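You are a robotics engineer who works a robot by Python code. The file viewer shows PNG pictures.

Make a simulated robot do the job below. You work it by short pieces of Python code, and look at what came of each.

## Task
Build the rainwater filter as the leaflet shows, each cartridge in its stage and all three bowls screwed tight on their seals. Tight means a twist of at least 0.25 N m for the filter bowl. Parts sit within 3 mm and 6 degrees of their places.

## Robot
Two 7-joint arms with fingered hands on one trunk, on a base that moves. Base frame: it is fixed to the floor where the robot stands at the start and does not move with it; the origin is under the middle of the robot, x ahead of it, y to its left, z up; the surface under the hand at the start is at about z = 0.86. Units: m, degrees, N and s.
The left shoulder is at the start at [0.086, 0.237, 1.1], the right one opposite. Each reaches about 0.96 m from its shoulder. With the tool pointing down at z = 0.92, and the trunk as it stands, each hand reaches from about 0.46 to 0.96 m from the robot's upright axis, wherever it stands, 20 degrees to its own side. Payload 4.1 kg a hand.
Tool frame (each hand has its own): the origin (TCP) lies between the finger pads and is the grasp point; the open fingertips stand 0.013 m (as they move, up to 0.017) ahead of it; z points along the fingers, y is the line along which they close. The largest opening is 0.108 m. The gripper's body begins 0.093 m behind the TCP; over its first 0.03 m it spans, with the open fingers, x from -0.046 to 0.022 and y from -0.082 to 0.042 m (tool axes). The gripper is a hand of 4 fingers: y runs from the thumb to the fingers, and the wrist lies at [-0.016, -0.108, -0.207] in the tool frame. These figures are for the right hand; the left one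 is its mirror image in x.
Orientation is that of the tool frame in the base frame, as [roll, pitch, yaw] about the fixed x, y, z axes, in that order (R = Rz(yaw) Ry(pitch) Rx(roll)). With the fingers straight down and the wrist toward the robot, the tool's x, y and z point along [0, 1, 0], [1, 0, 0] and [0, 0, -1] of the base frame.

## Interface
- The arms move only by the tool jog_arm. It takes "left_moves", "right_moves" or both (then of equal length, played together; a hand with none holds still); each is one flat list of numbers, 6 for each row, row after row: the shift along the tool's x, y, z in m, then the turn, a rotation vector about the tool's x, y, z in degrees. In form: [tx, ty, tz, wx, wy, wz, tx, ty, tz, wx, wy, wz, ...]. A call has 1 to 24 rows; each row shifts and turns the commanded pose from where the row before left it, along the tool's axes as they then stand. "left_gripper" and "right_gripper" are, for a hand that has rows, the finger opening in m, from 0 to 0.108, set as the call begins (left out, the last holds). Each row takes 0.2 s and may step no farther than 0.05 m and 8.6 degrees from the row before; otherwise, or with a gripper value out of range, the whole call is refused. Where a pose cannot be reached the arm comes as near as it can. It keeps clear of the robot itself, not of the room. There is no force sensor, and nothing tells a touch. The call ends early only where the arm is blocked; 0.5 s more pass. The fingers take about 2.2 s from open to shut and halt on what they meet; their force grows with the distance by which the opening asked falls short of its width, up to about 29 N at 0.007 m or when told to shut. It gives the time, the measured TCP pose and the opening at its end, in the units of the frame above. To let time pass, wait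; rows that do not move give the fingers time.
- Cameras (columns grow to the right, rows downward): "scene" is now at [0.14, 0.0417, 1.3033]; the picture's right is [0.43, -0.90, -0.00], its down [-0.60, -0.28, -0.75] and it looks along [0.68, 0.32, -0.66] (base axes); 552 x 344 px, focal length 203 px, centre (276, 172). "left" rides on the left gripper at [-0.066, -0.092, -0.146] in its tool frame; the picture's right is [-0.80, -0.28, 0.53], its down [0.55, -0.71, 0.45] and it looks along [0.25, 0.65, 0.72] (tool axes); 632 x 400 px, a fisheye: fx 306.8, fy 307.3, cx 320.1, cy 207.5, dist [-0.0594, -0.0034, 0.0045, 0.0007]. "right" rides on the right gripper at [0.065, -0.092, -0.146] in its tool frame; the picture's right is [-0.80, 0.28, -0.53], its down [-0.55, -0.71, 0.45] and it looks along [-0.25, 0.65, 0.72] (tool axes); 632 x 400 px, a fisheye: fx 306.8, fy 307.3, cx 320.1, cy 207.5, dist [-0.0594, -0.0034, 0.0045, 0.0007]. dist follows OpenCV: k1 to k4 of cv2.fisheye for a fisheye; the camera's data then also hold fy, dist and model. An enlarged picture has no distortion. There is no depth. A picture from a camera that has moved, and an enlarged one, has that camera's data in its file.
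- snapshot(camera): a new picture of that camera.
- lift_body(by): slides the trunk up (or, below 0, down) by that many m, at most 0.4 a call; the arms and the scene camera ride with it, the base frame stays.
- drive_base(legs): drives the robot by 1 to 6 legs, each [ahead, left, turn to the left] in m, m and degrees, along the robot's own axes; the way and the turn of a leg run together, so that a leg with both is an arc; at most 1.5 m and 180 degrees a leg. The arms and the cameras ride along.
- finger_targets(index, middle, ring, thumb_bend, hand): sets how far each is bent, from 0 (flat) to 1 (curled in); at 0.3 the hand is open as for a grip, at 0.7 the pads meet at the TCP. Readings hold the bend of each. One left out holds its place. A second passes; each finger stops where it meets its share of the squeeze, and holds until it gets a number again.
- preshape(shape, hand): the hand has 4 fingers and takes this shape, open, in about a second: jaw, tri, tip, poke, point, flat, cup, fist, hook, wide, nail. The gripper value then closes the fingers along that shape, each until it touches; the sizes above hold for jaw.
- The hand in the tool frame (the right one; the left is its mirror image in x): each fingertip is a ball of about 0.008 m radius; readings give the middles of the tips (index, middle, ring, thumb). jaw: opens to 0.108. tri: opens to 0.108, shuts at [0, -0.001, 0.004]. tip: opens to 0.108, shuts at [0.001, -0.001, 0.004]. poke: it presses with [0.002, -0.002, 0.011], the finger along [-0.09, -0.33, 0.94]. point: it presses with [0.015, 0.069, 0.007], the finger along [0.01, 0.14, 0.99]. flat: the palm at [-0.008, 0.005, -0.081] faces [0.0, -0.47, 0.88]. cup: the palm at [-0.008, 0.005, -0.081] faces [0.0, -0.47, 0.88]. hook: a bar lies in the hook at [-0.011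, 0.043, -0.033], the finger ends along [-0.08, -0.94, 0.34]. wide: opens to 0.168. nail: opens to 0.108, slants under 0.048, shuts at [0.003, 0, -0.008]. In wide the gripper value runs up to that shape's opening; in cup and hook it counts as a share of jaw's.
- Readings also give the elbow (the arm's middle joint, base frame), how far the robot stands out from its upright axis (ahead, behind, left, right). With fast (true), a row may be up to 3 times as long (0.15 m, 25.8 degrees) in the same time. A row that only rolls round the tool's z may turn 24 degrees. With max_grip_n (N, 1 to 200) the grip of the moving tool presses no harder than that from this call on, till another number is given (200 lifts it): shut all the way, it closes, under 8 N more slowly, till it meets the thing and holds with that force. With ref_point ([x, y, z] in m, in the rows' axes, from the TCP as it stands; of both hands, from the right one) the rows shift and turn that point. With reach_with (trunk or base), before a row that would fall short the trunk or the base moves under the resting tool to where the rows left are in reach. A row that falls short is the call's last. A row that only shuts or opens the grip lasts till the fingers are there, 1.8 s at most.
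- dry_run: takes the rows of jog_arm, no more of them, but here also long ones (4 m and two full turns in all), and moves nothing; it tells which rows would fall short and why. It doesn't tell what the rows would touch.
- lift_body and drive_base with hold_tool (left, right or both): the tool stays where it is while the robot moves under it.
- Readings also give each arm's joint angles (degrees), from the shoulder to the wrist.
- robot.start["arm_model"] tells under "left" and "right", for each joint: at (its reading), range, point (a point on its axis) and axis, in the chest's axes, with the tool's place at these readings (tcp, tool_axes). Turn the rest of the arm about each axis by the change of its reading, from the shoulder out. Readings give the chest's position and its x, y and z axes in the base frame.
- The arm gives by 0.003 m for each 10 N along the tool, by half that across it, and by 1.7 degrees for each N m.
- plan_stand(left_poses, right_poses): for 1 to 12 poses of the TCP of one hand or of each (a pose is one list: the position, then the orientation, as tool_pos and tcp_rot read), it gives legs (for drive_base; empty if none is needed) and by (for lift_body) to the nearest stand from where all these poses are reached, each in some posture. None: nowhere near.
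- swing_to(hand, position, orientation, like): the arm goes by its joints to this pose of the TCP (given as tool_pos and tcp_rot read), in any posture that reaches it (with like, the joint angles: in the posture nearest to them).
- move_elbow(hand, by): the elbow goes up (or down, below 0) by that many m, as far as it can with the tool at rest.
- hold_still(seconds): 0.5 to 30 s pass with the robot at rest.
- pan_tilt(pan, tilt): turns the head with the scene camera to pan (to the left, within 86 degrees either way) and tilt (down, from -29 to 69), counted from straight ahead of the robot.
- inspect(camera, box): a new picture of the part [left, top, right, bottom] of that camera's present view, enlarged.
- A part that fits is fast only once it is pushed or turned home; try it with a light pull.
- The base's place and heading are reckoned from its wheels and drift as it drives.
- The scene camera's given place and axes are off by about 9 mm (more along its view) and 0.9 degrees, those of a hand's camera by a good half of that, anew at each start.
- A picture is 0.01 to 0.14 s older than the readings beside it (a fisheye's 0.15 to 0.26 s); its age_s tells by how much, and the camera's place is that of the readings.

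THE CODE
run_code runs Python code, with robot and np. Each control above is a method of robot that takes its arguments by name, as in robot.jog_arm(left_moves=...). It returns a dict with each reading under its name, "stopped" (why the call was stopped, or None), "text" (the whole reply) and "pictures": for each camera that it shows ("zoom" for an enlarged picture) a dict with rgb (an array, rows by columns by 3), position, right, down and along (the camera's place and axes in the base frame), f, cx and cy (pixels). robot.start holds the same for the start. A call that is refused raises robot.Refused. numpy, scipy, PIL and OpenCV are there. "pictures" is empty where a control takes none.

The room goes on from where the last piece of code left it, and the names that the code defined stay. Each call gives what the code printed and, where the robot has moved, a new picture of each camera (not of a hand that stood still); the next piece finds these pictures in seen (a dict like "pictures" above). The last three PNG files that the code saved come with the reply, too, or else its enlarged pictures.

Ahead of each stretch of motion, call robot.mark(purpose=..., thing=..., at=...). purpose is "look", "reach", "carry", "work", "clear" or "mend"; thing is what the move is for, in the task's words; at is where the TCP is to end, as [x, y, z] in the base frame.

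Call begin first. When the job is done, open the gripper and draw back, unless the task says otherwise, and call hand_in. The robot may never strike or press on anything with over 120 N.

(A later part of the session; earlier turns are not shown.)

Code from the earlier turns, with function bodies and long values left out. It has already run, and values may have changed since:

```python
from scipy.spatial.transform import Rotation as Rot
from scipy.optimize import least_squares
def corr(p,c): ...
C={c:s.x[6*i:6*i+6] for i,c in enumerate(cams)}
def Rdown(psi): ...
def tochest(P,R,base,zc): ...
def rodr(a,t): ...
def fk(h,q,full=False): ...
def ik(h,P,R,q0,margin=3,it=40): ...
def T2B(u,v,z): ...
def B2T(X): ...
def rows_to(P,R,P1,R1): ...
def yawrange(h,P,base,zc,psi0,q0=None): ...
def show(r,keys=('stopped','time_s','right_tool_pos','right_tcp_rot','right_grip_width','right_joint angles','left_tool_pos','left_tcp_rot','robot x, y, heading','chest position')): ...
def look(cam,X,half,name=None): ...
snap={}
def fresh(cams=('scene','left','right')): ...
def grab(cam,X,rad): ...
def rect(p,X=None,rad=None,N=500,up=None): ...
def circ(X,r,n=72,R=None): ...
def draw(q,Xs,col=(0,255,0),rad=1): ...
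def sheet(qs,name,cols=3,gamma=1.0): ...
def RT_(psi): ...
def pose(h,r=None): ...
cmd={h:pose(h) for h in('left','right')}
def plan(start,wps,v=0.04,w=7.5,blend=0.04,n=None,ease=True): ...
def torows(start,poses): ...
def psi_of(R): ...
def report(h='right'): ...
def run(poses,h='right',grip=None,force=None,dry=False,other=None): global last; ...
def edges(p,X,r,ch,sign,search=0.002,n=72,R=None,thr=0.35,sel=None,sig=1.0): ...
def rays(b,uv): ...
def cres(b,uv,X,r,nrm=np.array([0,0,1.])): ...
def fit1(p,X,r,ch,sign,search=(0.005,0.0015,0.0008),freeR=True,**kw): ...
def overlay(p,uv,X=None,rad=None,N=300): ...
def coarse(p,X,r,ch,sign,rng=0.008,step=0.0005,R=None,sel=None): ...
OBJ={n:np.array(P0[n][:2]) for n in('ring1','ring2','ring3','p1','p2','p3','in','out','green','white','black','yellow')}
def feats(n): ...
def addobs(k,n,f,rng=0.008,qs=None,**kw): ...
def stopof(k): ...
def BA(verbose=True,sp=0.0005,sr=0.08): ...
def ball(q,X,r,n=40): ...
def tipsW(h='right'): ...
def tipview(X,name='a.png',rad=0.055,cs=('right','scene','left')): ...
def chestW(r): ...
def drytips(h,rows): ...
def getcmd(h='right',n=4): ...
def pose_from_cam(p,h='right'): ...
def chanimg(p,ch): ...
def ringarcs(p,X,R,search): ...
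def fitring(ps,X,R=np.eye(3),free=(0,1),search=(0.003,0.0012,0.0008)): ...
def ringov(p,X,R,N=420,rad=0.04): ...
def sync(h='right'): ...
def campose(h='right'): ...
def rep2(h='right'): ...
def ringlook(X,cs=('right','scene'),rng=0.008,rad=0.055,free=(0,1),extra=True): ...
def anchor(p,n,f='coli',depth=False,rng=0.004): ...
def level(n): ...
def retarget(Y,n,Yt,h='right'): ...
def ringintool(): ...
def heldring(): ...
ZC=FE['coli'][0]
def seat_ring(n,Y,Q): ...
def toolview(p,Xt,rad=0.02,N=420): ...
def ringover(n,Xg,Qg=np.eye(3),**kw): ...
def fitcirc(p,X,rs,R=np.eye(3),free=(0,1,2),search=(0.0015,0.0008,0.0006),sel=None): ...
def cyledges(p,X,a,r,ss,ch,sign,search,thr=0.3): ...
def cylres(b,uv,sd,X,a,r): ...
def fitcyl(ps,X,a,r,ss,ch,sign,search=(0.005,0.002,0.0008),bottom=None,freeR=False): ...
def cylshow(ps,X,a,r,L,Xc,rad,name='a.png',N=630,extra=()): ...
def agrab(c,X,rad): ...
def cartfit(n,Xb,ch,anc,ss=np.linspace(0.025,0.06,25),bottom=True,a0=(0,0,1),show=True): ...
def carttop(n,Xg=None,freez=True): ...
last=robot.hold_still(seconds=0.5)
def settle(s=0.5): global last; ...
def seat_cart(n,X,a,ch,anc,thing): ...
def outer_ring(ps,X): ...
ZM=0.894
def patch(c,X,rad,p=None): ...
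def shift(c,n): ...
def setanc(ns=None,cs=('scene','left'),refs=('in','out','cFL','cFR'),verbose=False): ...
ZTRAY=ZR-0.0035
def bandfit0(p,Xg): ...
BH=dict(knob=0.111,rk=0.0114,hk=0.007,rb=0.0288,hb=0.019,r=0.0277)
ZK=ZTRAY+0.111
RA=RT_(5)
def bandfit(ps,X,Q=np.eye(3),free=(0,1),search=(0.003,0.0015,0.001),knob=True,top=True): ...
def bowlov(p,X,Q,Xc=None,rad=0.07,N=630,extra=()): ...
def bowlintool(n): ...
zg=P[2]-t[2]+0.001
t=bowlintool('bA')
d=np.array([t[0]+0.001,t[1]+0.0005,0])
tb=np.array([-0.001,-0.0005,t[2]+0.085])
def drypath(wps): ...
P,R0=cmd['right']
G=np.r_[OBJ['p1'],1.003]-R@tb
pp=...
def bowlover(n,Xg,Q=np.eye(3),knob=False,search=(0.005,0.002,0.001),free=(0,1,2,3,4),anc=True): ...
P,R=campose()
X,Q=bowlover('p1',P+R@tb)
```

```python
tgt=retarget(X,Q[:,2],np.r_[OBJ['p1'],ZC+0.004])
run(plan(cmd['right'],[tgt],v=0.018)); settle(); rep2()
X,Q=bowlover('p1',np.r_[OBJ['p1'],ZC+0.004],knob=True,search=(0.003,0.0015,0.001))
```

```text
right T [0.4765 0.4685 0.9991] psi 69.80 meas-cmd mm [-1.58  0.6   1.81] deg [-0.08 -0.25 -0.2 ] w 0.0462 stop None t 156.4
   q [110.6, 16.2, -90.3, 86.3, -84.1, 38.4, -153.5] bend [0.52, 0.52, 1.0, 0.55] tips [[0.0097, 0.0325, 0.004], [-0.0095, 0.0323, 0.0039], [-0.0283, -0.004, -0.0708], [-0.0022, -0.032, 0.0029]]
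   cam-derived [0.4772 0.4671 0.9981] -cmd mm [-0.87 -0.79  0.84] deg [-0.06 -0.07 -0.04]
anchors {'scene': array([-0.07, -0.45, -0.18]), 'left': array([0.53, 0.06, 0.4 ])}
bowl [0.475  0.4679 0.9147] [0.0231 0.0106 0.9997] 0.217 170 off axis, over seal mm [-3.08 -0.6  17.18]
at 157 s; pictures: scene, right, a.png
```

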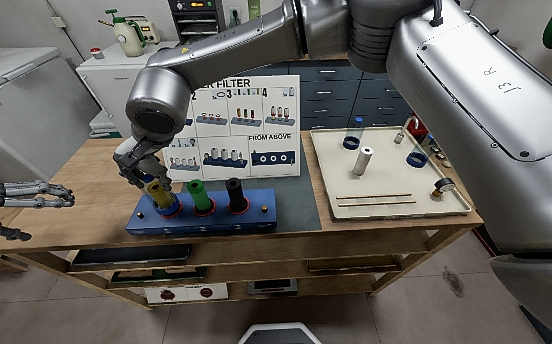

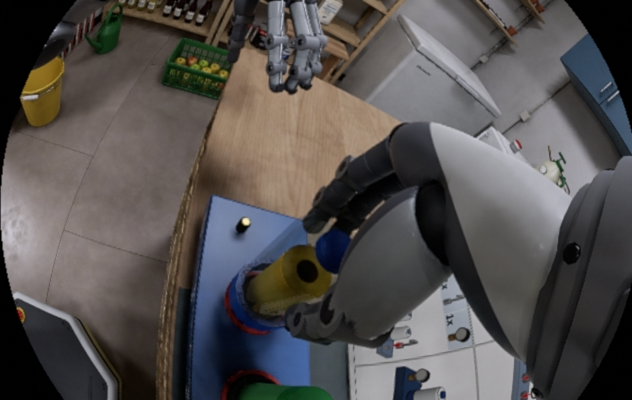

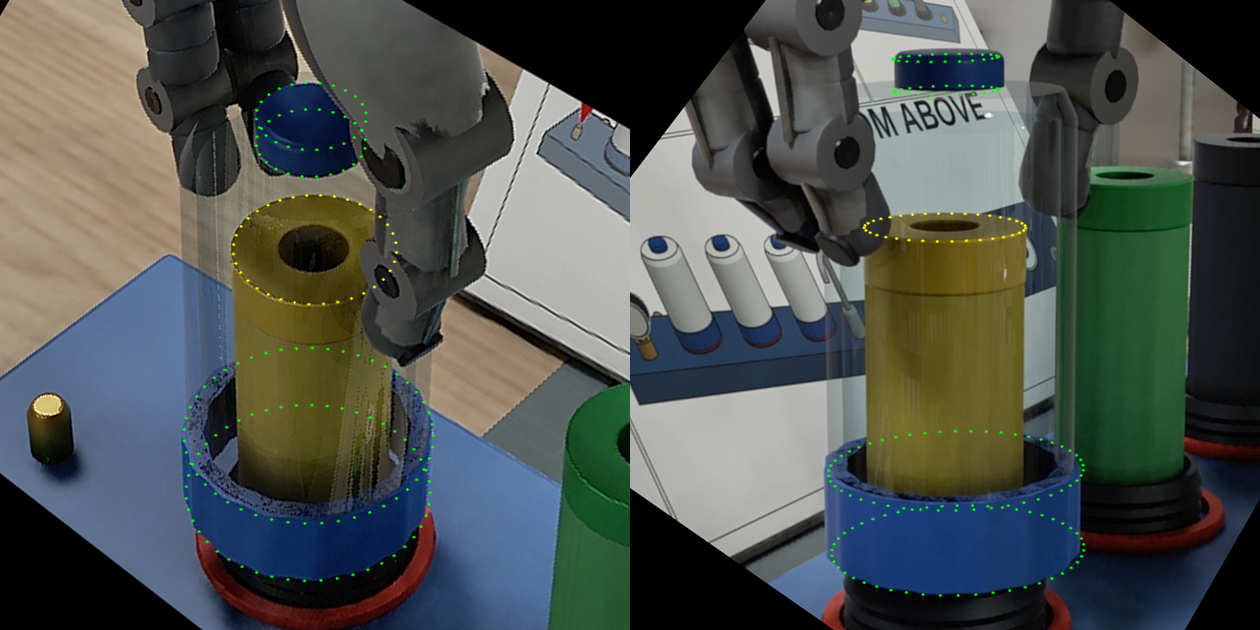

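```python
def bowlfit2(ps,X,a=(0,0,1),search=(0.003,0.0015,0.001)):
    X=np.array(X,float); a=np.array(a,float)
    for sr in search:
        L=[];A=[]; Rm=level(a).T
        for p in ps:
            b=corr(p,C[p['cam']]); w=X-b['position']; w[2]=0; w/=np.linalg.norm(w)
            uv,sd=cyledges(p,X,a,BH['rb'],np.linspace(0.002,0.017,10),'llum',0,sr,thr=0.15)
            if len(uv): L.append((b,uv,sd,BH['rb'],1))
            uv,sd=cyledges(p,X,a,BH['rk'],np.linspace(0.105,0.1095,6),'nblu',-1,sr,thr=0.4)
            if len(uv): L.append((b,uv,sd,BH['rk'],1))
            uv=edges(p,X,BH['rb'],'B',-1,sr,n=96,R=Rm,sel=lambda P:(P-X)@w<-0.018)
            if len(uv): A.append((b,uv,BH['rb'],0))
            Xk=X+a*(BH['knob']-BH['hk']); uv=edges(p,Xk,BH['rk'],'nblu',-1,sr,n=48,R=Rm,sel=lambda P:(P-Xk)@w<-0.005)
            if len(uv) and p['cam']=='scene': A.append((b,uv,BH['rk'],BH['knob']-BH['hk']))
        def un(x): aa=a+[x[3]*10,x[4]*10,0]; return X+x[:3],aa/np.linalg.norm(aa)
        def f(x):
            Y,n=un(x); return np.r_[np.concatenate([cylres(b,uv,sd,Y,n,r) for b,uv,sd,r,_ in L]+[cres(b,uv,Y+n*dz,r,n) for b,uv,r,dz in A])*1000,x*20]
        s=least_squares(f,np.zeros(5),loss='cauchy',f_scale=0.4,x_scale=0.001); X,a=un(s.x)
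    return X,a,round(float(np.median(np.abs(s.fun))),3),len(s.fun)
def bowlover(n,Xg,a=(0,0,1),anc=True,search=(0.003,0.0015,0.001),show=True):
    if anc: setanc()
    else: fresh()
    Xc=Xg+[0,0,0.055]; ps=[agrab(c,Xc,0.07) for c in('scene','left')]
    X,a,e,k=bowlfit2(ps,Xg,a,search); Q=level(a).T
    print('bowl off axis, over seal mm',(B2T(X-np.r_[OBJ[n],ZM+0.0035])*1000).round(2),'lean deg',np.degrees(B2T(a)[:2]).round(2),e,k)
    if show: sheet([bowlov(p,X,Q,Xc,extra=[(np.r_[OBJ[n],0.9888],0.0177)]) for p in ps],'a.png',2,gamma=0.8)
    return X,a
X,a=bowlover('p1',X+T2B(0.001,0.0005,0))
```

```text
anchors {'scene': array([-0.07, -0.45, -0.18]), 'left': array([0.53, 0.06, 0.4 ])}
bowl off axis, over seal mm [-2.91  0.51 17.55] lean deg [ 1.   -0.28] 0.145 127
at 157 s; pictures: a.png
```

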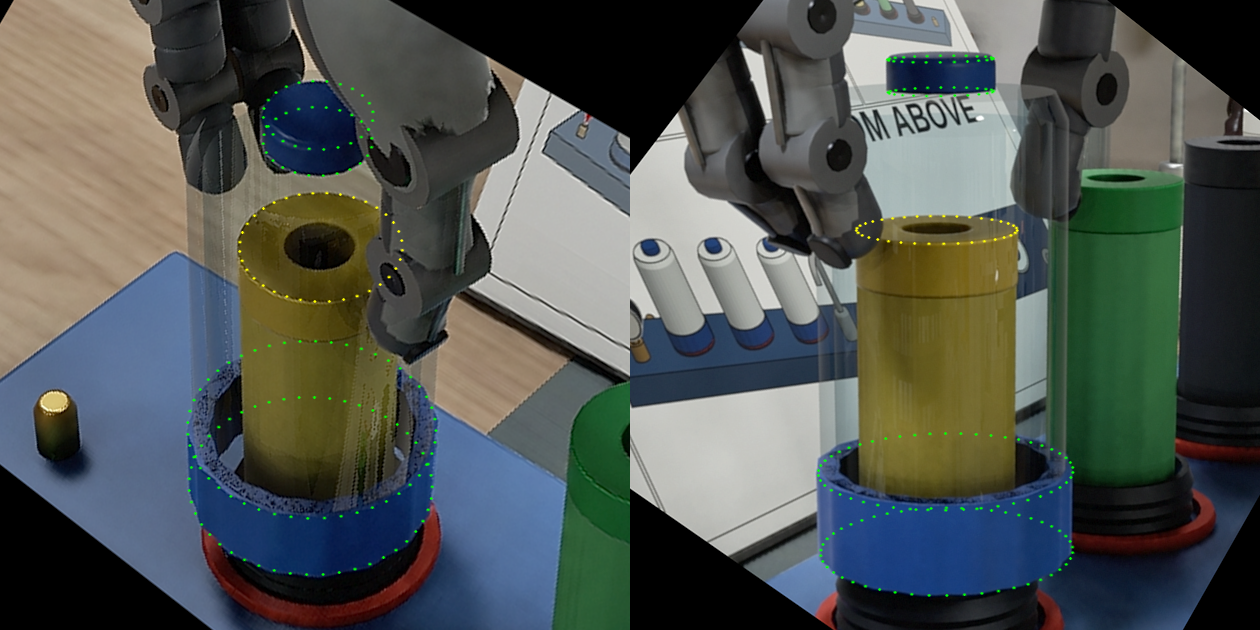

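```python
P,R=retarget(X,a,np.r_[OBJ['p1'],ZC+0.003]-T2B(0.0004,0,0))
run([(P,R)]+[(P+[0,0,-z],R) for z in(0.002,0.005,0.008,0.011)]); settle(); rep2()
X,a=bowlover('p1',np.r_[OBJ['p1'],ZC-0.006],search=(0.004,0.002,0.001))
```

```text
right T [0.4785 0.4673 0.9942] psi 69.60 meas-cmd mm [-0.66 -0.45  9.99] deg [ 0.31  0.17 -0.4 ] w 0.0466 stop None t 158.4
   q [110.5, 15.7, -91.0, 86.1, -85.5, 37.7, -152.6] bend [0.53, 0.53, 1.0, 0.55] tips [[0.0096, 0.0316, 0.0042], [-0.0087, 0.0307, 0.0037], [-0.0283, -0.004, -0.0708], [-0.0022, -0.032, 0.0029]]
   cam-derived [0.4787 0.4675 0.9922] -cmd mm [-0.5  -0.27  7.95] deg [ 0.39  0.15 -0.31]
anchors {'scene': array([-0.01, -0.5 , -0.19]), 'left': array([0.55, 0.14, 0.32])}
bowl off axis, over seal mm [-0.9  -0.38  7.  ] lean deg [3.05 2.42] 0.156 101
at 159 s; pictures: scene, right, a.png
```

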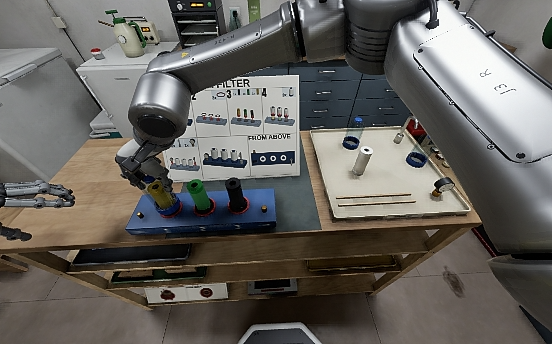

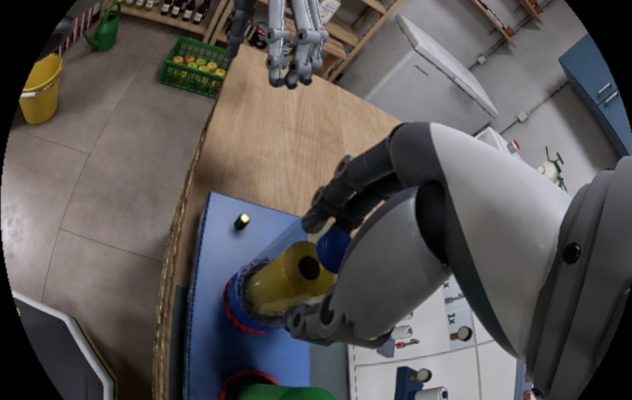

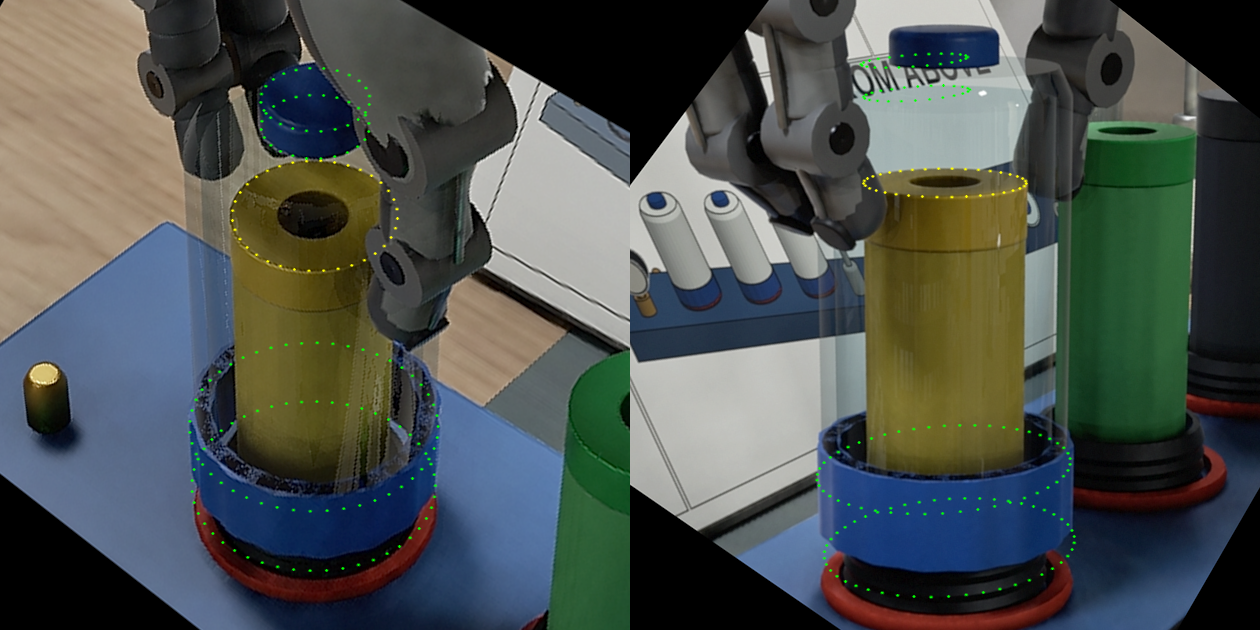

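```python
X,a=bowlover('p1',np.r_[OBJ['p1'],ZC],anc=False)
sheet([rect(agrab(c,np.r_[OBJ['p1'],ZC],0.04),N=630) for c in('scene','left')],'b.png',2,gamma=0.6)
```

```text
bowl off axis, over seal mm [-0.37  0.01 12.58] lean deg [ 0.28 -0.04] 0.105 128
at 159 s; pictures: a.png, b.png
```

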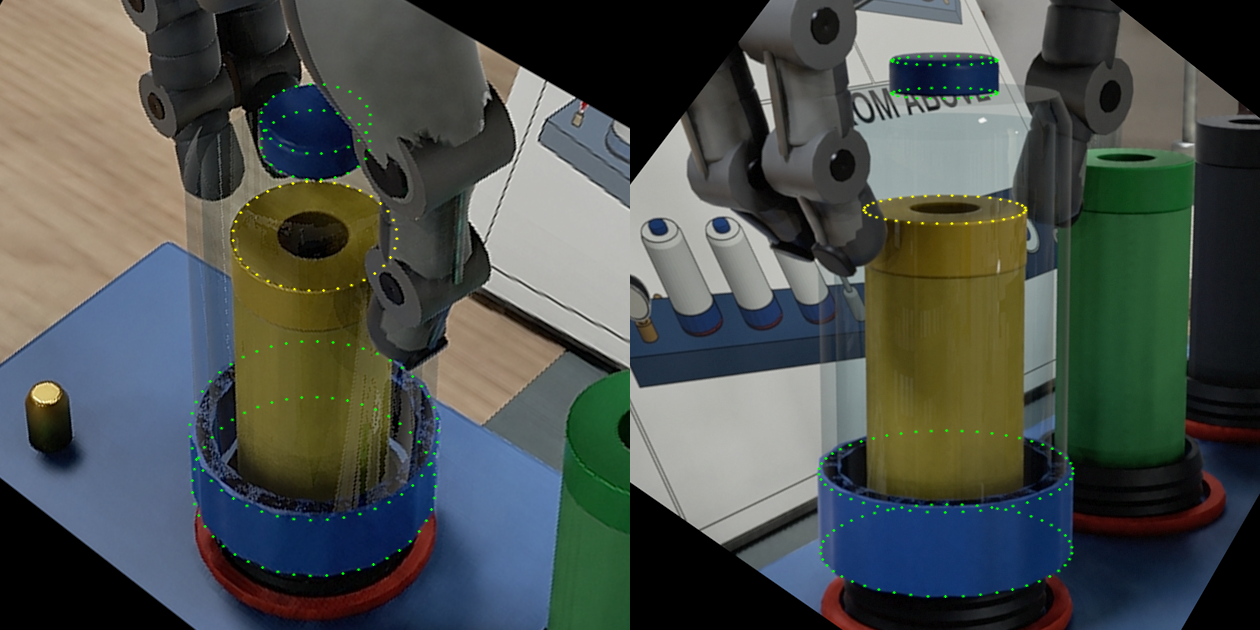

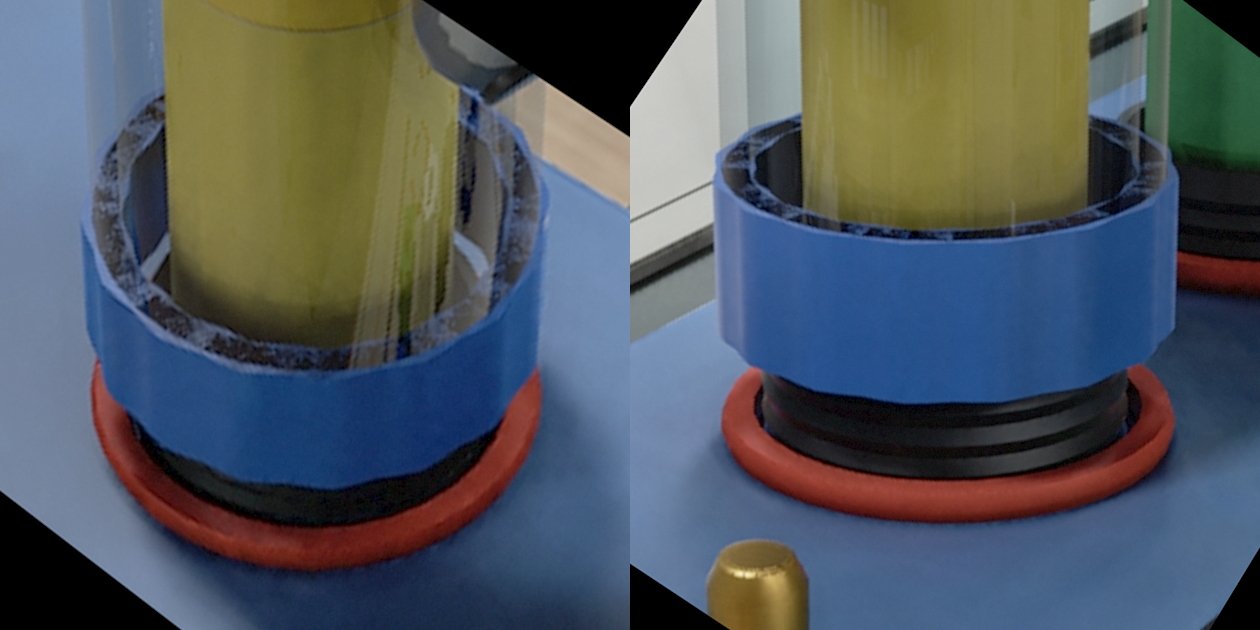

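```python
def turnposes(start,ang,dz,axis_t=(-0.0005,-0.0005,0),step=8.4,dz0=0.0,ease=True):
    P,R=start; c=P+R@np.array(axis_t); n=int(np.ceil(abs(ang)/step))+(1 if ease and abs(ang)>30 else 0); v=np.ones(n)
    if ease and abs(ang)>30: v[0]=0.5;v[-1]=0.5
    out=[]
    for i,f in enumerate(np.cumsum(v)/v.sum()):
        Z_=Rot.from_euler('z',ang*f,degrees=True).as_matrix(); out.append((c+Z_@(P-c)+[0,0,dz*f+dz0*min(1,(i+1)/2)],Z_@R))
    return out
robot.mark(purpose="work",thing="first bowl",at=[float(OBJ['p1'][0]),float(OBJ['p1'][1]),0.985])
pp=turnposes(cmd['right'],-108,-0.002,dz0=0.005); run(pp,dry=True); run(pp); settle(); rep2()
X,a=bowlover('p1',X-[0,0,0.002],search=(0.004,0.002,0.001))
```

```text
every row is in reach
right fingertips at the last pose, as now bent (base frame): [[0.397, 0.558, 0.983], [0.389, 0.54, 0.983], [0.349, 0.538, 1.058], [0.334, 0.573, 0.984]]
right T [0.4797 0.4675 0.9915] psi -37.80 meas-cmd mm [-0.48  0.35  4.29] deg [0.3  0.11 0.2 ] w 0.0464 stop None t 162.2
   q [114.6, -8.5, -80.4, 61.6, -99.2, 104.3, -53.2] bend [0.53, 0.53, 1.0, 0.55] tips [[0.0088, 0.0307, 0.0046], [-0.0087, 0.0307, 0.0037], [-0.0283, -0.004, -0.0708], [-0.0029, -0.0343, 0.0028]]
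   cam-derived [0.4791 0.4677 0.9909] -cmd mm [-1.09  0.53  3.73] deg [0.4  0.17 0.42]
anchors {'scene': array([-0.09, -0.43, -0.21]), 'left': array([-0.45,  0.22, -0.87])}
bowl off axis, over seal mm [-0.32 -0.21 11.4 ] lean deg [0.35 0.19] 0.105 126
at 163 s; pictures: scene, right, a.png
```

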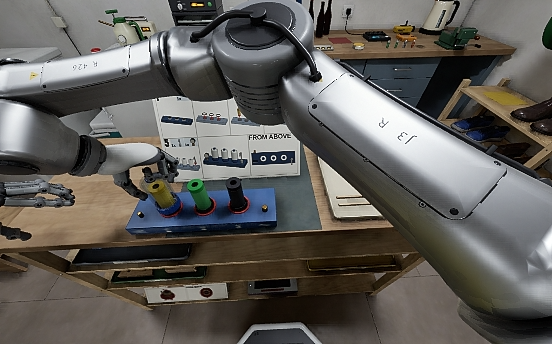

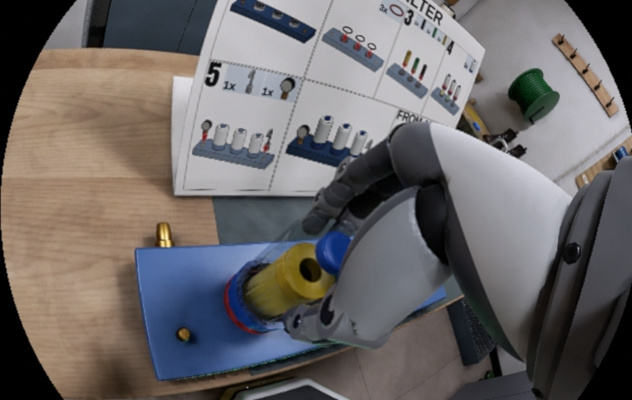

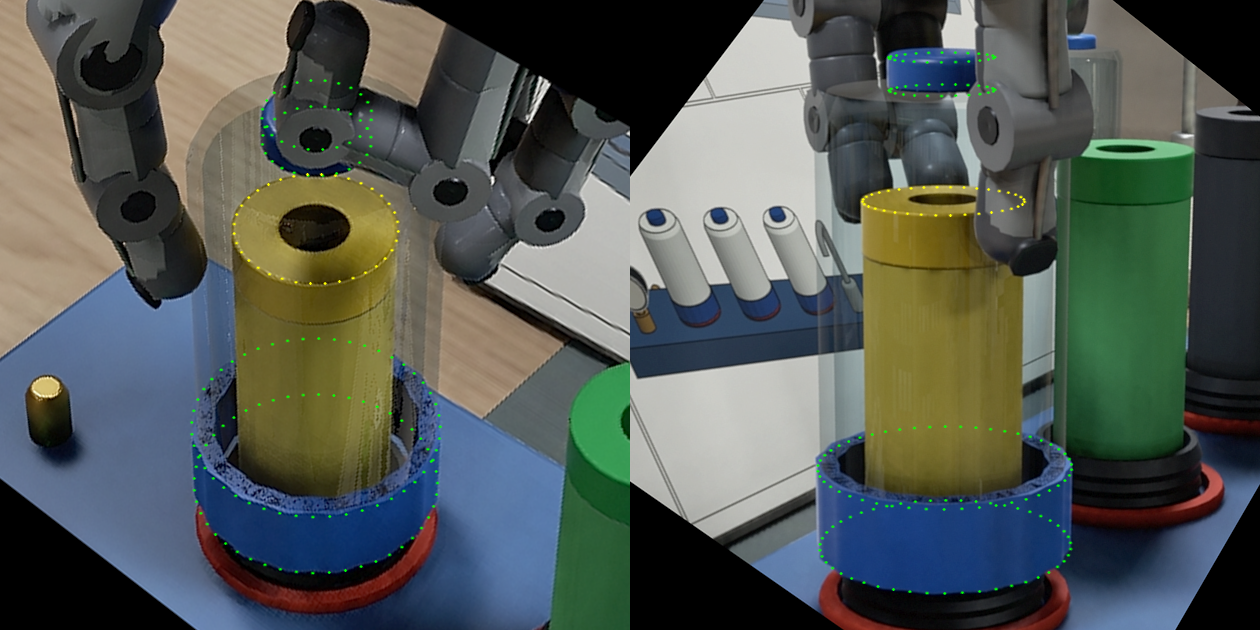

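```python
def rollrows(ang,step,dz=0.0):
    n=int(np.ceil(abs(ang)/step))+1; v=np.ones(n); v[0]=0.5; v[-1]=0.5; v/=v.sum()
    return [[0,0,-dz*f,0,0,-ang*f] for f in v]      # ang: about the base's z, dz: up
def runrows(rows,grip=None,force=None,quiet=False):
    global last
    kw={'right_moves':[float(x) for r in rows for x in r]}
    if grip is not None: kw['right_gripper']=float(grip)
    if force is not None: kw['max_grip_n']=force
    last=robot.jog_arm(**kw); P,R=cmd['right']
    for r in rows: P=P+R@np.array(r[:3]); R=R@Rot.from_rotvec(np.radians(r[3:])).as_matrix()
    cmd['right']=(P,R)
    if last['stopped']: print('STOPPED',last['stopped'],last['text'][:400])
    elif not quiet: report()
ZERO=[0,0,0,0,0,0]
def brief(tag=''):
    P,R=pose('right'); Pc,Rc=cmd['right']; e=B2T(np.degrees(Rot.from_matrix(R@Rc.T).as_rotvec()))
    print(tag,'psi %.1f'%psi_of(R),'z %.4f'%P[2],'err mm',(B2T(P-Pc)*1000).round(1),'deg',e.round(2),'w',last['right_grip_width'],'tips x',[t[0] for t in last['right_fingertips']],'t',last['time_s'],last['stopped'])
def regrip(n,psi_to,zt,opening=0.068):
    """open, recentre, wind back"""
    P,R=cmd['right']; ps=psi_of(R); tgt=(np.r_[OBJ[n],zt],RT_(ps))
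    first=list(rows_to(P,R,*tgt)); ang=(psi_to-ps)%360
    rows=[ZERO]+([first] if np.abs(first[:3]).max()>0.0002 or np.abs(first[3:]).max()>0.05 else [])+rollrows(ang,20)
    runrows(rows,grip=opening,force=200,quiet=True); brief('back')
def stroke(ang,force=20,step=13,pre=0.0006):
    dz=-abs(ang)/360*0.004
    runrows([ZERO,[0,0,pre-dz*0.5,0,0,0]]+rollrows(-abs(ang),step),grip=0.0,force=force,quiet=True); brief('turn')
regrip('p1',72,X[2]+0.088)
stroke(114); settle()
X,a=bowlover('p1',X-[0,0,0.00127])
```

```text
back psi 72.1 z 0.9966 err mm [ 0.4 -1.6 -0.3] deg [-0.   0.   0.1] w 0.0676 tips x [0.0093, -0.0093, -0.0271, -0.0034] t 166.1 None
turn psi -42.4 z 0.9962 err mm [-0.2  0.4  0.5] deg [-0.15  0.13 -0.4 ] w 0.0471 tips x [0.0099, -0.0101, -0.0268, -0.0026] t 170.1 None
anchors {'scene': array([ 0.  , -0.49, -0.17]), 'left': array([-0.43,  0.22, -0.85])}
bowl off axis, over seal mm [-0.33 -0.16 10.19] lean deg [0.25 0.27] 0.095 128
at 171 s; pictures: scene, right, a.png
```

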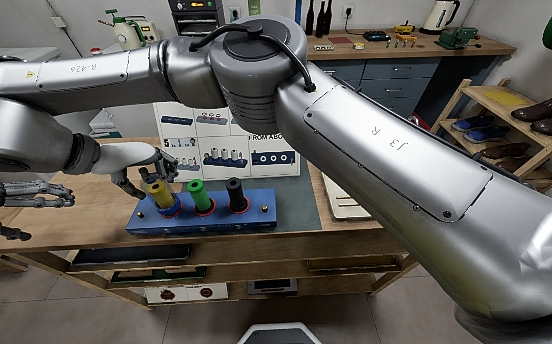

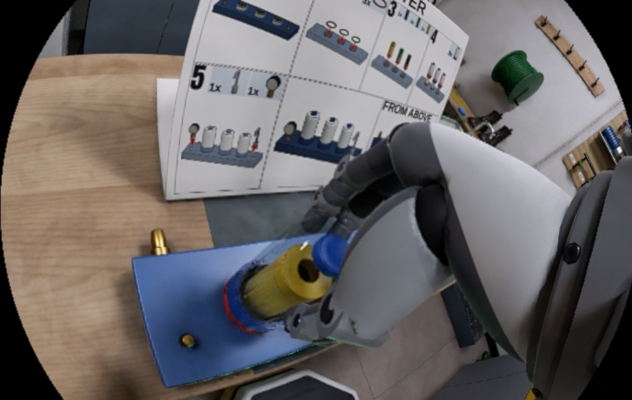

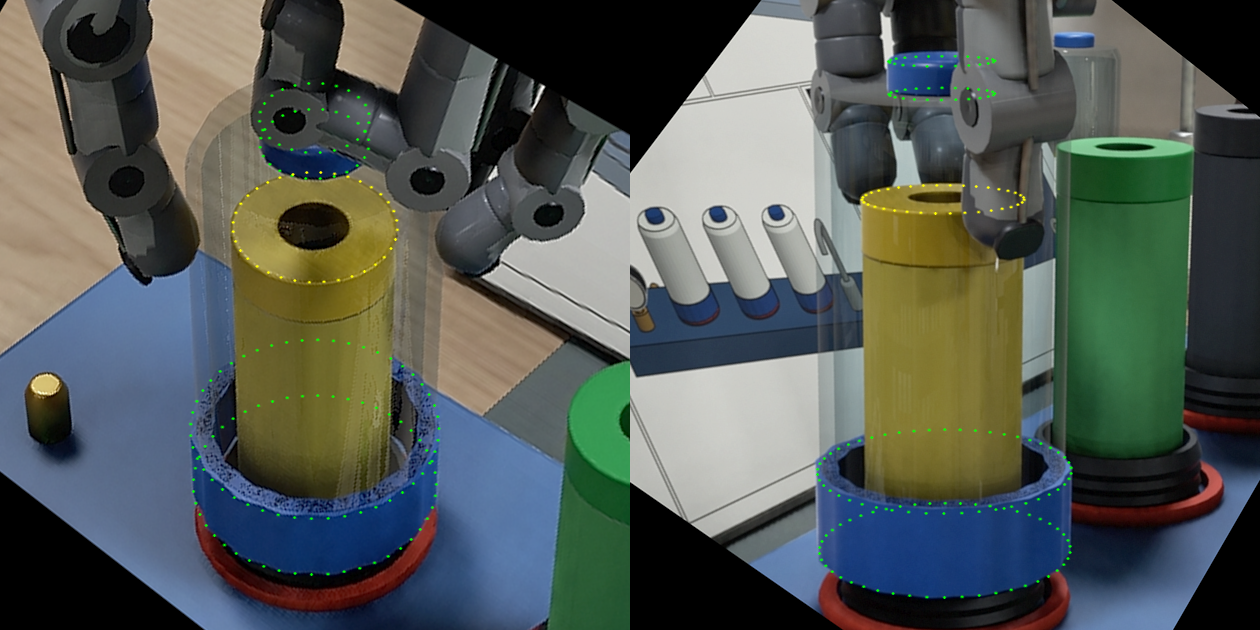

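```python
robot.mark(purpose='work',thing='first bowl',at=[float(x) for x in np.r_[OBJ['p1'],0.99]])
for k in range(3):
    regrip('p1',72,X[2]+0.088); stroke(114); X=X-[0,0,0.00127]
settle(); X,a=bowlover('p1',X)
```

```text
back psi 72.0 z 0.9958 err mm [-0.2  0.3  0.1] deg [-0.03 -0.1   0.  ] w 0.0682 tips x [0.0089, -0.0081, -0.0267, -0.0036] t 173.7 None
turn psi -42.4 z 0.9934 err mm [-0.3 -0.4 -1. ] deg [-0.3   0.27 -0.4 ] w 0.0461 tips x [0.0103, -0.0102, -0.0271, -0.0029] t 177.7 None
back psi 71.7 z 0.9932 err mm [ 0.  -1.  -1.2] deg [-0.1   0.03 -0.3 ] w 0.0679 tips x [0.0094, -0.0102, -0.0277, -0.0041] t 180.8 None
turn psi -42.3 z 0.9932 err mm [-1.5 -0.3  0. ] deg [-0.01  0.14 -0.3 ] w 0.0459 tips x [0.0099, -0.0088, -0.0265, -0.003] t 184.5 None
back psi 72.0 z 0.9930 err mm [ 0.1 -0.5 -0.2] deg [ 0.1  -0.03  0.  ] w 0.0688 tips x [0.0102, -0.0093, -0.0272, -0.0036] t 187.8 None
turn psi -42.1 z 0.9909 err mm [ 0.5  0.2 -1.1] deg [-0.08  0.21 -0.1 ] w 0.0454 tips x [0.0105, -0.0102, -0.0275, -0.0028] t 192.0 None
anchors {'scene': array([-0.06, -0.47, -0.19]), 'left': array([-0.43,  0.21, -0.8 ])}
bowl off axis, over seal mm [-0.32 -0.15  6.46] lean deg [0.25 0.2 ] 0.103 128
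at 192 s; pictures: scene, right, a.png
```

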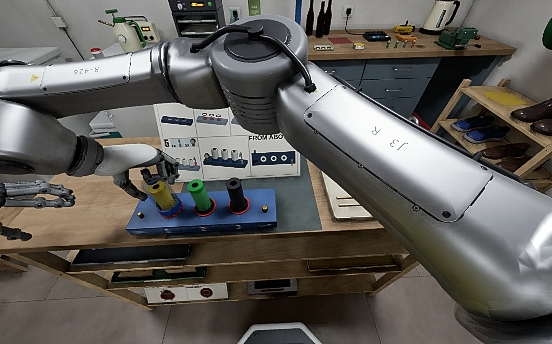

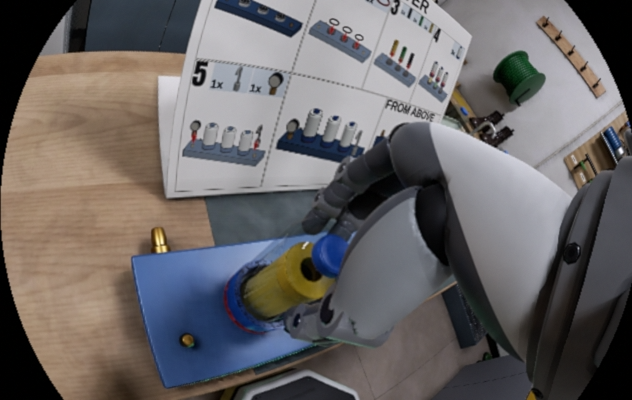

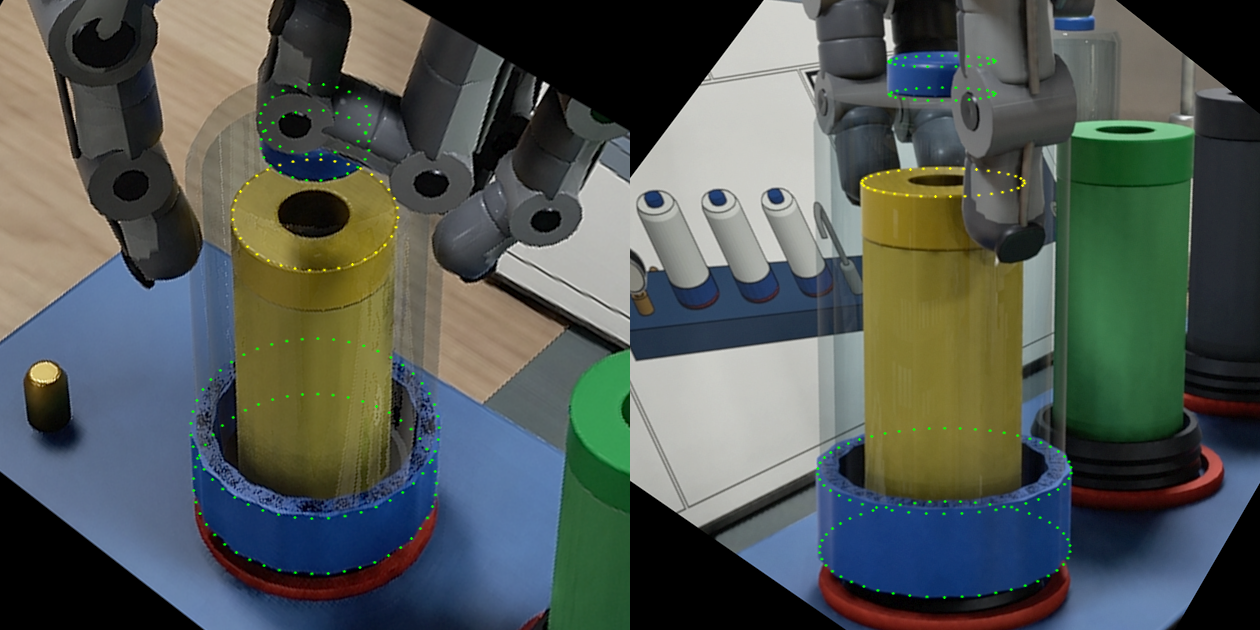

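```python
for k in range(3):
    regrip('p1',72,X[2]+0.088); stroke(114); X=X-[0,0,0.00125]
settle(); X,a=bowlover('p1',X)
```

```text
back psi 71.9 z 0.9925 err mm [ 0.2 -0.3  0.5] deg [ 0.13 -0.25 -0.1 ] w 0.0686 tips x [0.0094, -0.0097, -0.0269, -0.0044] t 195.6 None
turn psi -42.2 z 0.9913 err mm [ 0.8 -0.5  0.6] deg [ 0.06  0.22 -0.2 ] w 0.0464 tips x [0.01, -0.0099, -0.0269, -0.0023] t 199.5 None
back psi 71.9 z 0.9916 err mm [2.1 0.  0.9] deg [-0.19  0.06 -0.1 ] w 0.0691 tips x [0.0091, -0.0092, -0.0269, -0.0037] t 202.6 None
turn psi -42.4 z 0.9895 err mm [-0.1  0.1  0. ] deg [ 0.13  0.29 -0.4 ] w 0.0469 tips x [0.0086, -0.0088, -0.0266, -0.0029] t 206.4 None
back psi 72.0 z 0.9892 err mm [ 0.9  0.3 -0.3] deg [-0.  0.  0.] w 0.0682 tips x [0.01, -0.008, -0.0273, -0.0036] t 209.5 None
turn psi -42.3 z 0.9886 err mm [-0.1 -0.   0.3] deg [-0.15  0.13 -0.3 ] w 0.0462 tips x [0.0088, -0.0097, -0.0272, -0.0034] t 213.2 None
anchors {'scene': array([-0.09, -0.39, -0.17]), 'left': array([-0.4 ,  0.24, -0.87])}
bowl off axis, over seal mm [-0.15  0.09  2.52] lean deg [0.15 0.04] 0.11 128
at 214 s; pictures: scene, right, a.png
```

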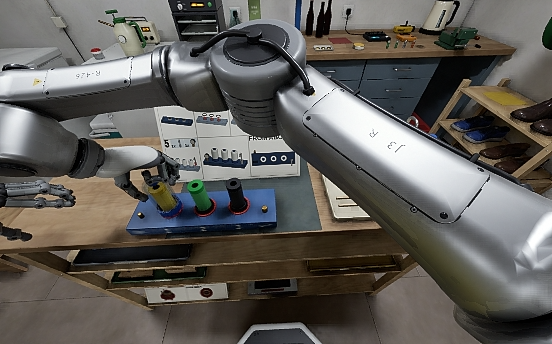

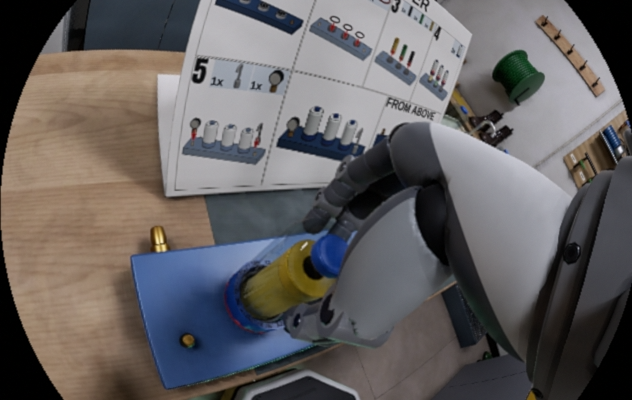

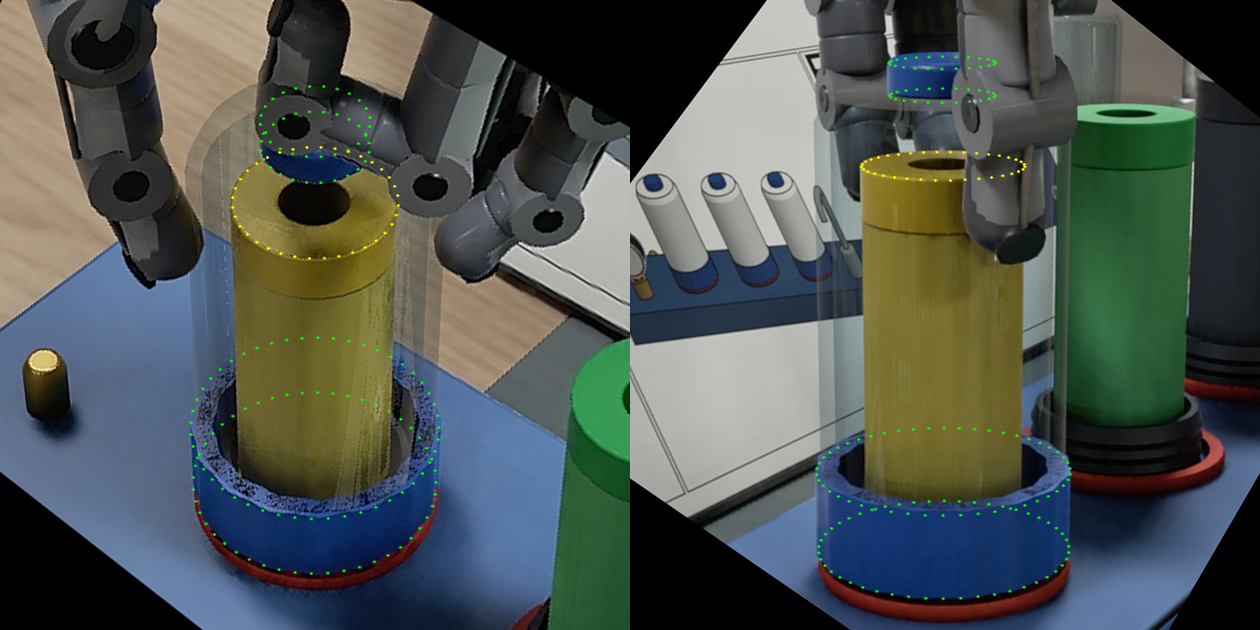

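```python
regrip('p1',72,X[2]+0.088); stroke(114); X=X-[0,0,0.00125]
settle(); X,a=bowlover('p1',X)
print(last['text'])
```

```text
back psi 72.0 z 0.9891 err mm [-0.4 -0.   1.1] deg [-0.19  0.06  0.  ] w 0.0689 tips x [0.0103, -0.0105, -0.0269, -0.0054] t 217.0 None
turn psi -42.1 z 0.9869 err mm [ 0.3 -1.5  0.1] deg [ 0.14  0.01 -0.1 ] w 0.0461 tips x [0.0088, -0.0098, -0.027, -0.0035] t 220.5 None
anchors {'scene': array([-0.04, -0.48, -0.19]), 'left': array([-0.37,  0.25, -0.82])}
bowl off axis, over seal mm [ 0.1  -0.18  1.44] lean deg [0.01 0.1 ] 0.124 129
time_s: 221.0
left_tool_pos: [0.2539, 0.7774, 0.9606]
left_tcp_rot: [155.0, -0.2, 47.8]
left_grip_width: 0.1074
left_shape: jaw
left_bend: [0.3, 0.3, 0.3, 0.3]
left_fingertips: [[-0.0083, 0.0605, 0.0043], [0.0099, 0.0614, 0.0039], [0.0283, 0.0623, -0.0003], [0.0075, -0.061, 0.0023]]
left_joint angles: [-8.0, 45.8, 50.3, 116.8, 110.5, -97.5, -41.2]
left_elbow: [-0.0951, 0.7243, 0.9179]
right_tool_pos: [0.363, 0.5612, 0.9869]
right_tcp_rot: [-179.9, -0.1, 60.7]
right_grip_width: 0.046
right_shape: tri
right_bend: [0.52, 0.53, 1.0, 0.55]
right_fingertips: [[0.0088, 0.032, 0.0038], [-0.0098, 0.0305, 0.004], [-0.027, -0.0035, -0.0712], [-0.0035, -0.0329, 0.0035]]
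right_joint angles: [111.2, -10.7, -77.1, 59.0, -103.4, 108.8, -51.0]
right_elbow: [0.3572, 0.2846, 1.2504]
trunk travel left (down, up): [-0.669, 0.271]
robot x, y, heading: [-0.0199, 0.1966, 12.6]
stands out: [0.51, 0.289, 0.721, 0.32]
chest position: [-0.019, 0.201, 1.1647]
chest axes: [[0.9764, 0.216, -0.0023], [-0.216, 0.9764, -0.0032], [0.0016, 0.0037, 1.0]]
head pan, tilt: [-2.9, 48.1]
at 221 s; pictures: scene, a.png
```

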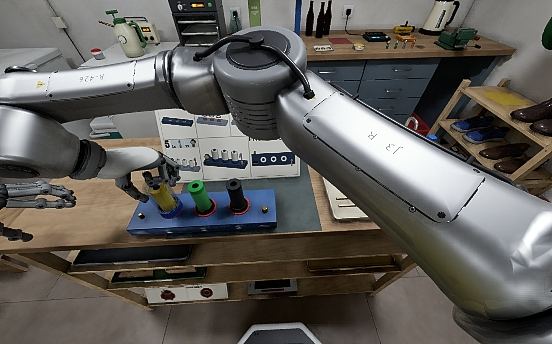

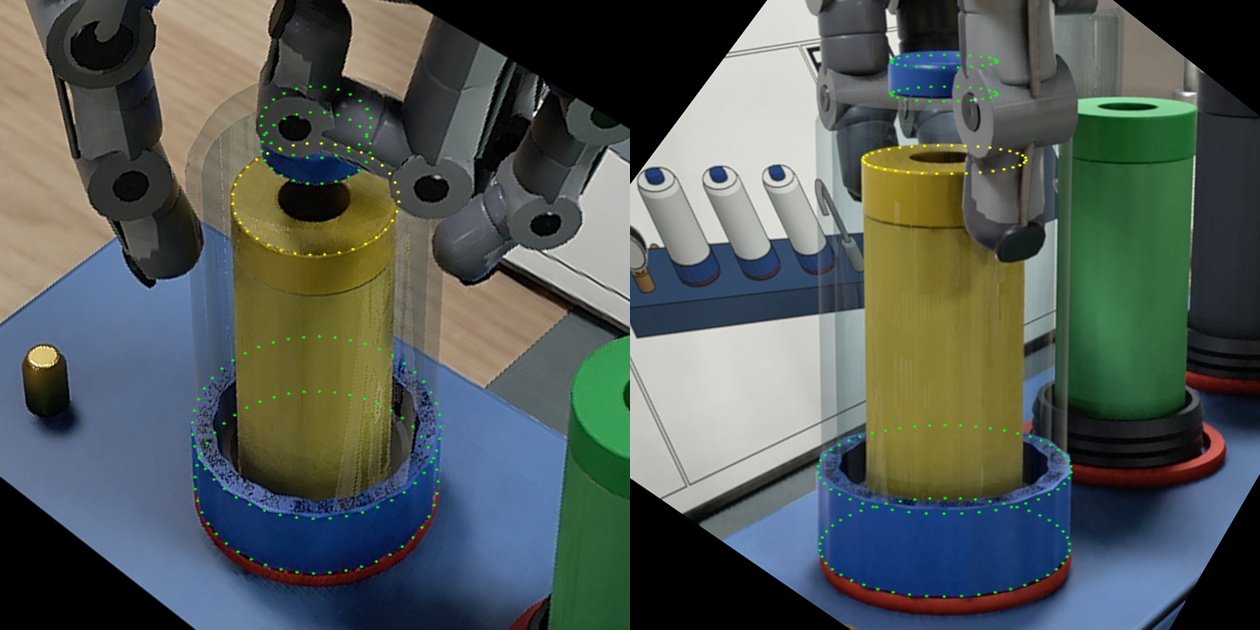

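```python
def gapview(n,name='g.png',keep=None):
    Xs=np.r_[OBJ[n],ZM+0.008]
    qs=[rect(agrab(c,Xs,0.04),N=640) for c in ('left','scene')]
    sheet(qs,name,2,gamma=0.7); return qs
G0=gapview('p1')
```

```text
at 221 s; pictures: g.png
```

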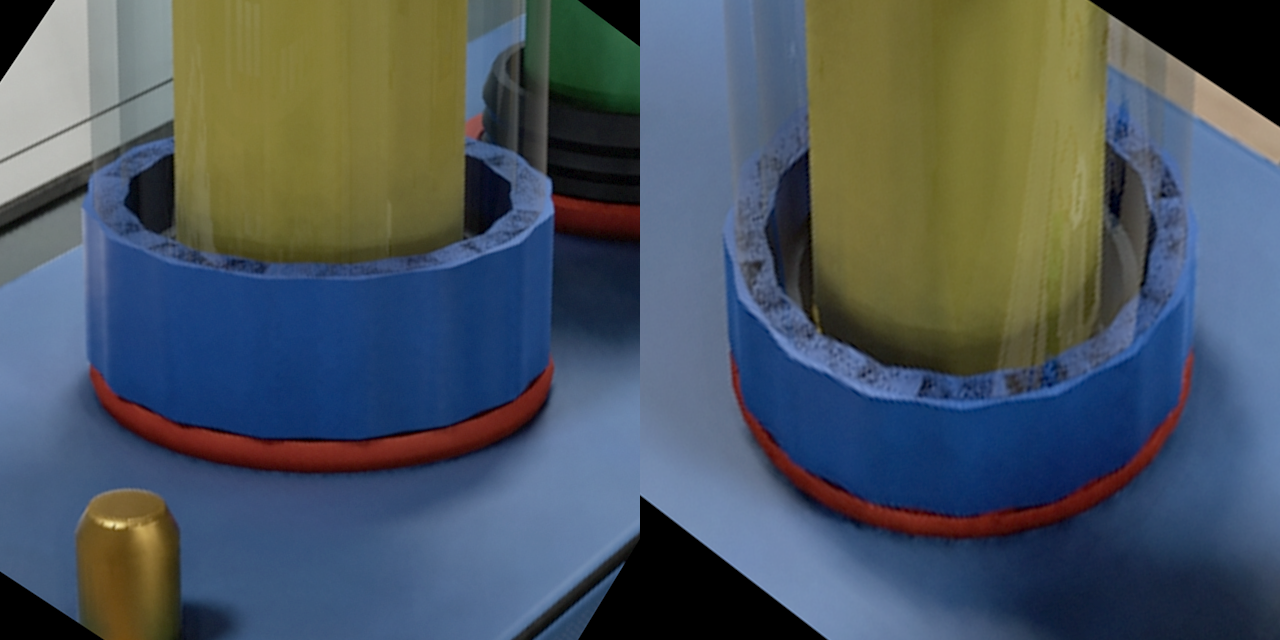

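```python
def more(ang,step=9):
    runrows(rollrows(-abs(ang),step,dz=-abs(ang)/360*0.004),quiet=True); brief('turn')
regrip('p1',72,X[2]+0.088); stroke(66); X=X-[0,0,0.0007]
settle(); brief('rest'); setanc(verbose=True); X,a=bowlover('p1',X,anc=False,show=False); G1=gapview('p1')
```

```text
back psi 72.0 z 0.9864 err mm [ 0.5 -0.3 -0.4] deg [-0.16 -0.16 -0.  ] w 0.0678 tips x [0.0095, -0.0091, -0.027, -0.004] t 224.1 None
turn psi 5.9 z 0.9862 err mm [-0.6 -0.8  0.4] deg [-0.22  0.18 -0.1 ] w 0.0467 tips x [0.0092, -0.0099, -0.0278, -0.0032] t 227.9 None
rest psi 5.9 z 0.9863 err mm [-0.6 -0.9  0.5] deg [-0.22  0.18 -0.1 ] w 0.0462 tips x [0.0092, -0.0089, -0.0278, -0.0032] t 228.5 None
scene in [ 0.02 -0.39 -0.27] 0.96
scene out [-0.12 -0.51 -0.1 ] 0.99
scene cFL [ 0.01 -0.37 -0.29] 0.96
scene cFR [-0.15 -0.51 -0.08] 0.96
left in [-0.14 -0.02 -0.12] 0.94
left out [-0.57 -0.19  0.03] 0.99
left cFL [-0.08  0.08 -0.16] 0.98
left cFR [-0.62 -0.15 -0.01] 0.99
anchors {'scene': array([-0.05, -0.45, -0.19]), 'left': array([-0.35, -0.09, -0.07])}
bowl off axis, over seal mm [-0.1  -0.12  0.52] lean deg [0.18 0.11] 0.106 140
at 228 s; pictures: scene, right, g.png
```

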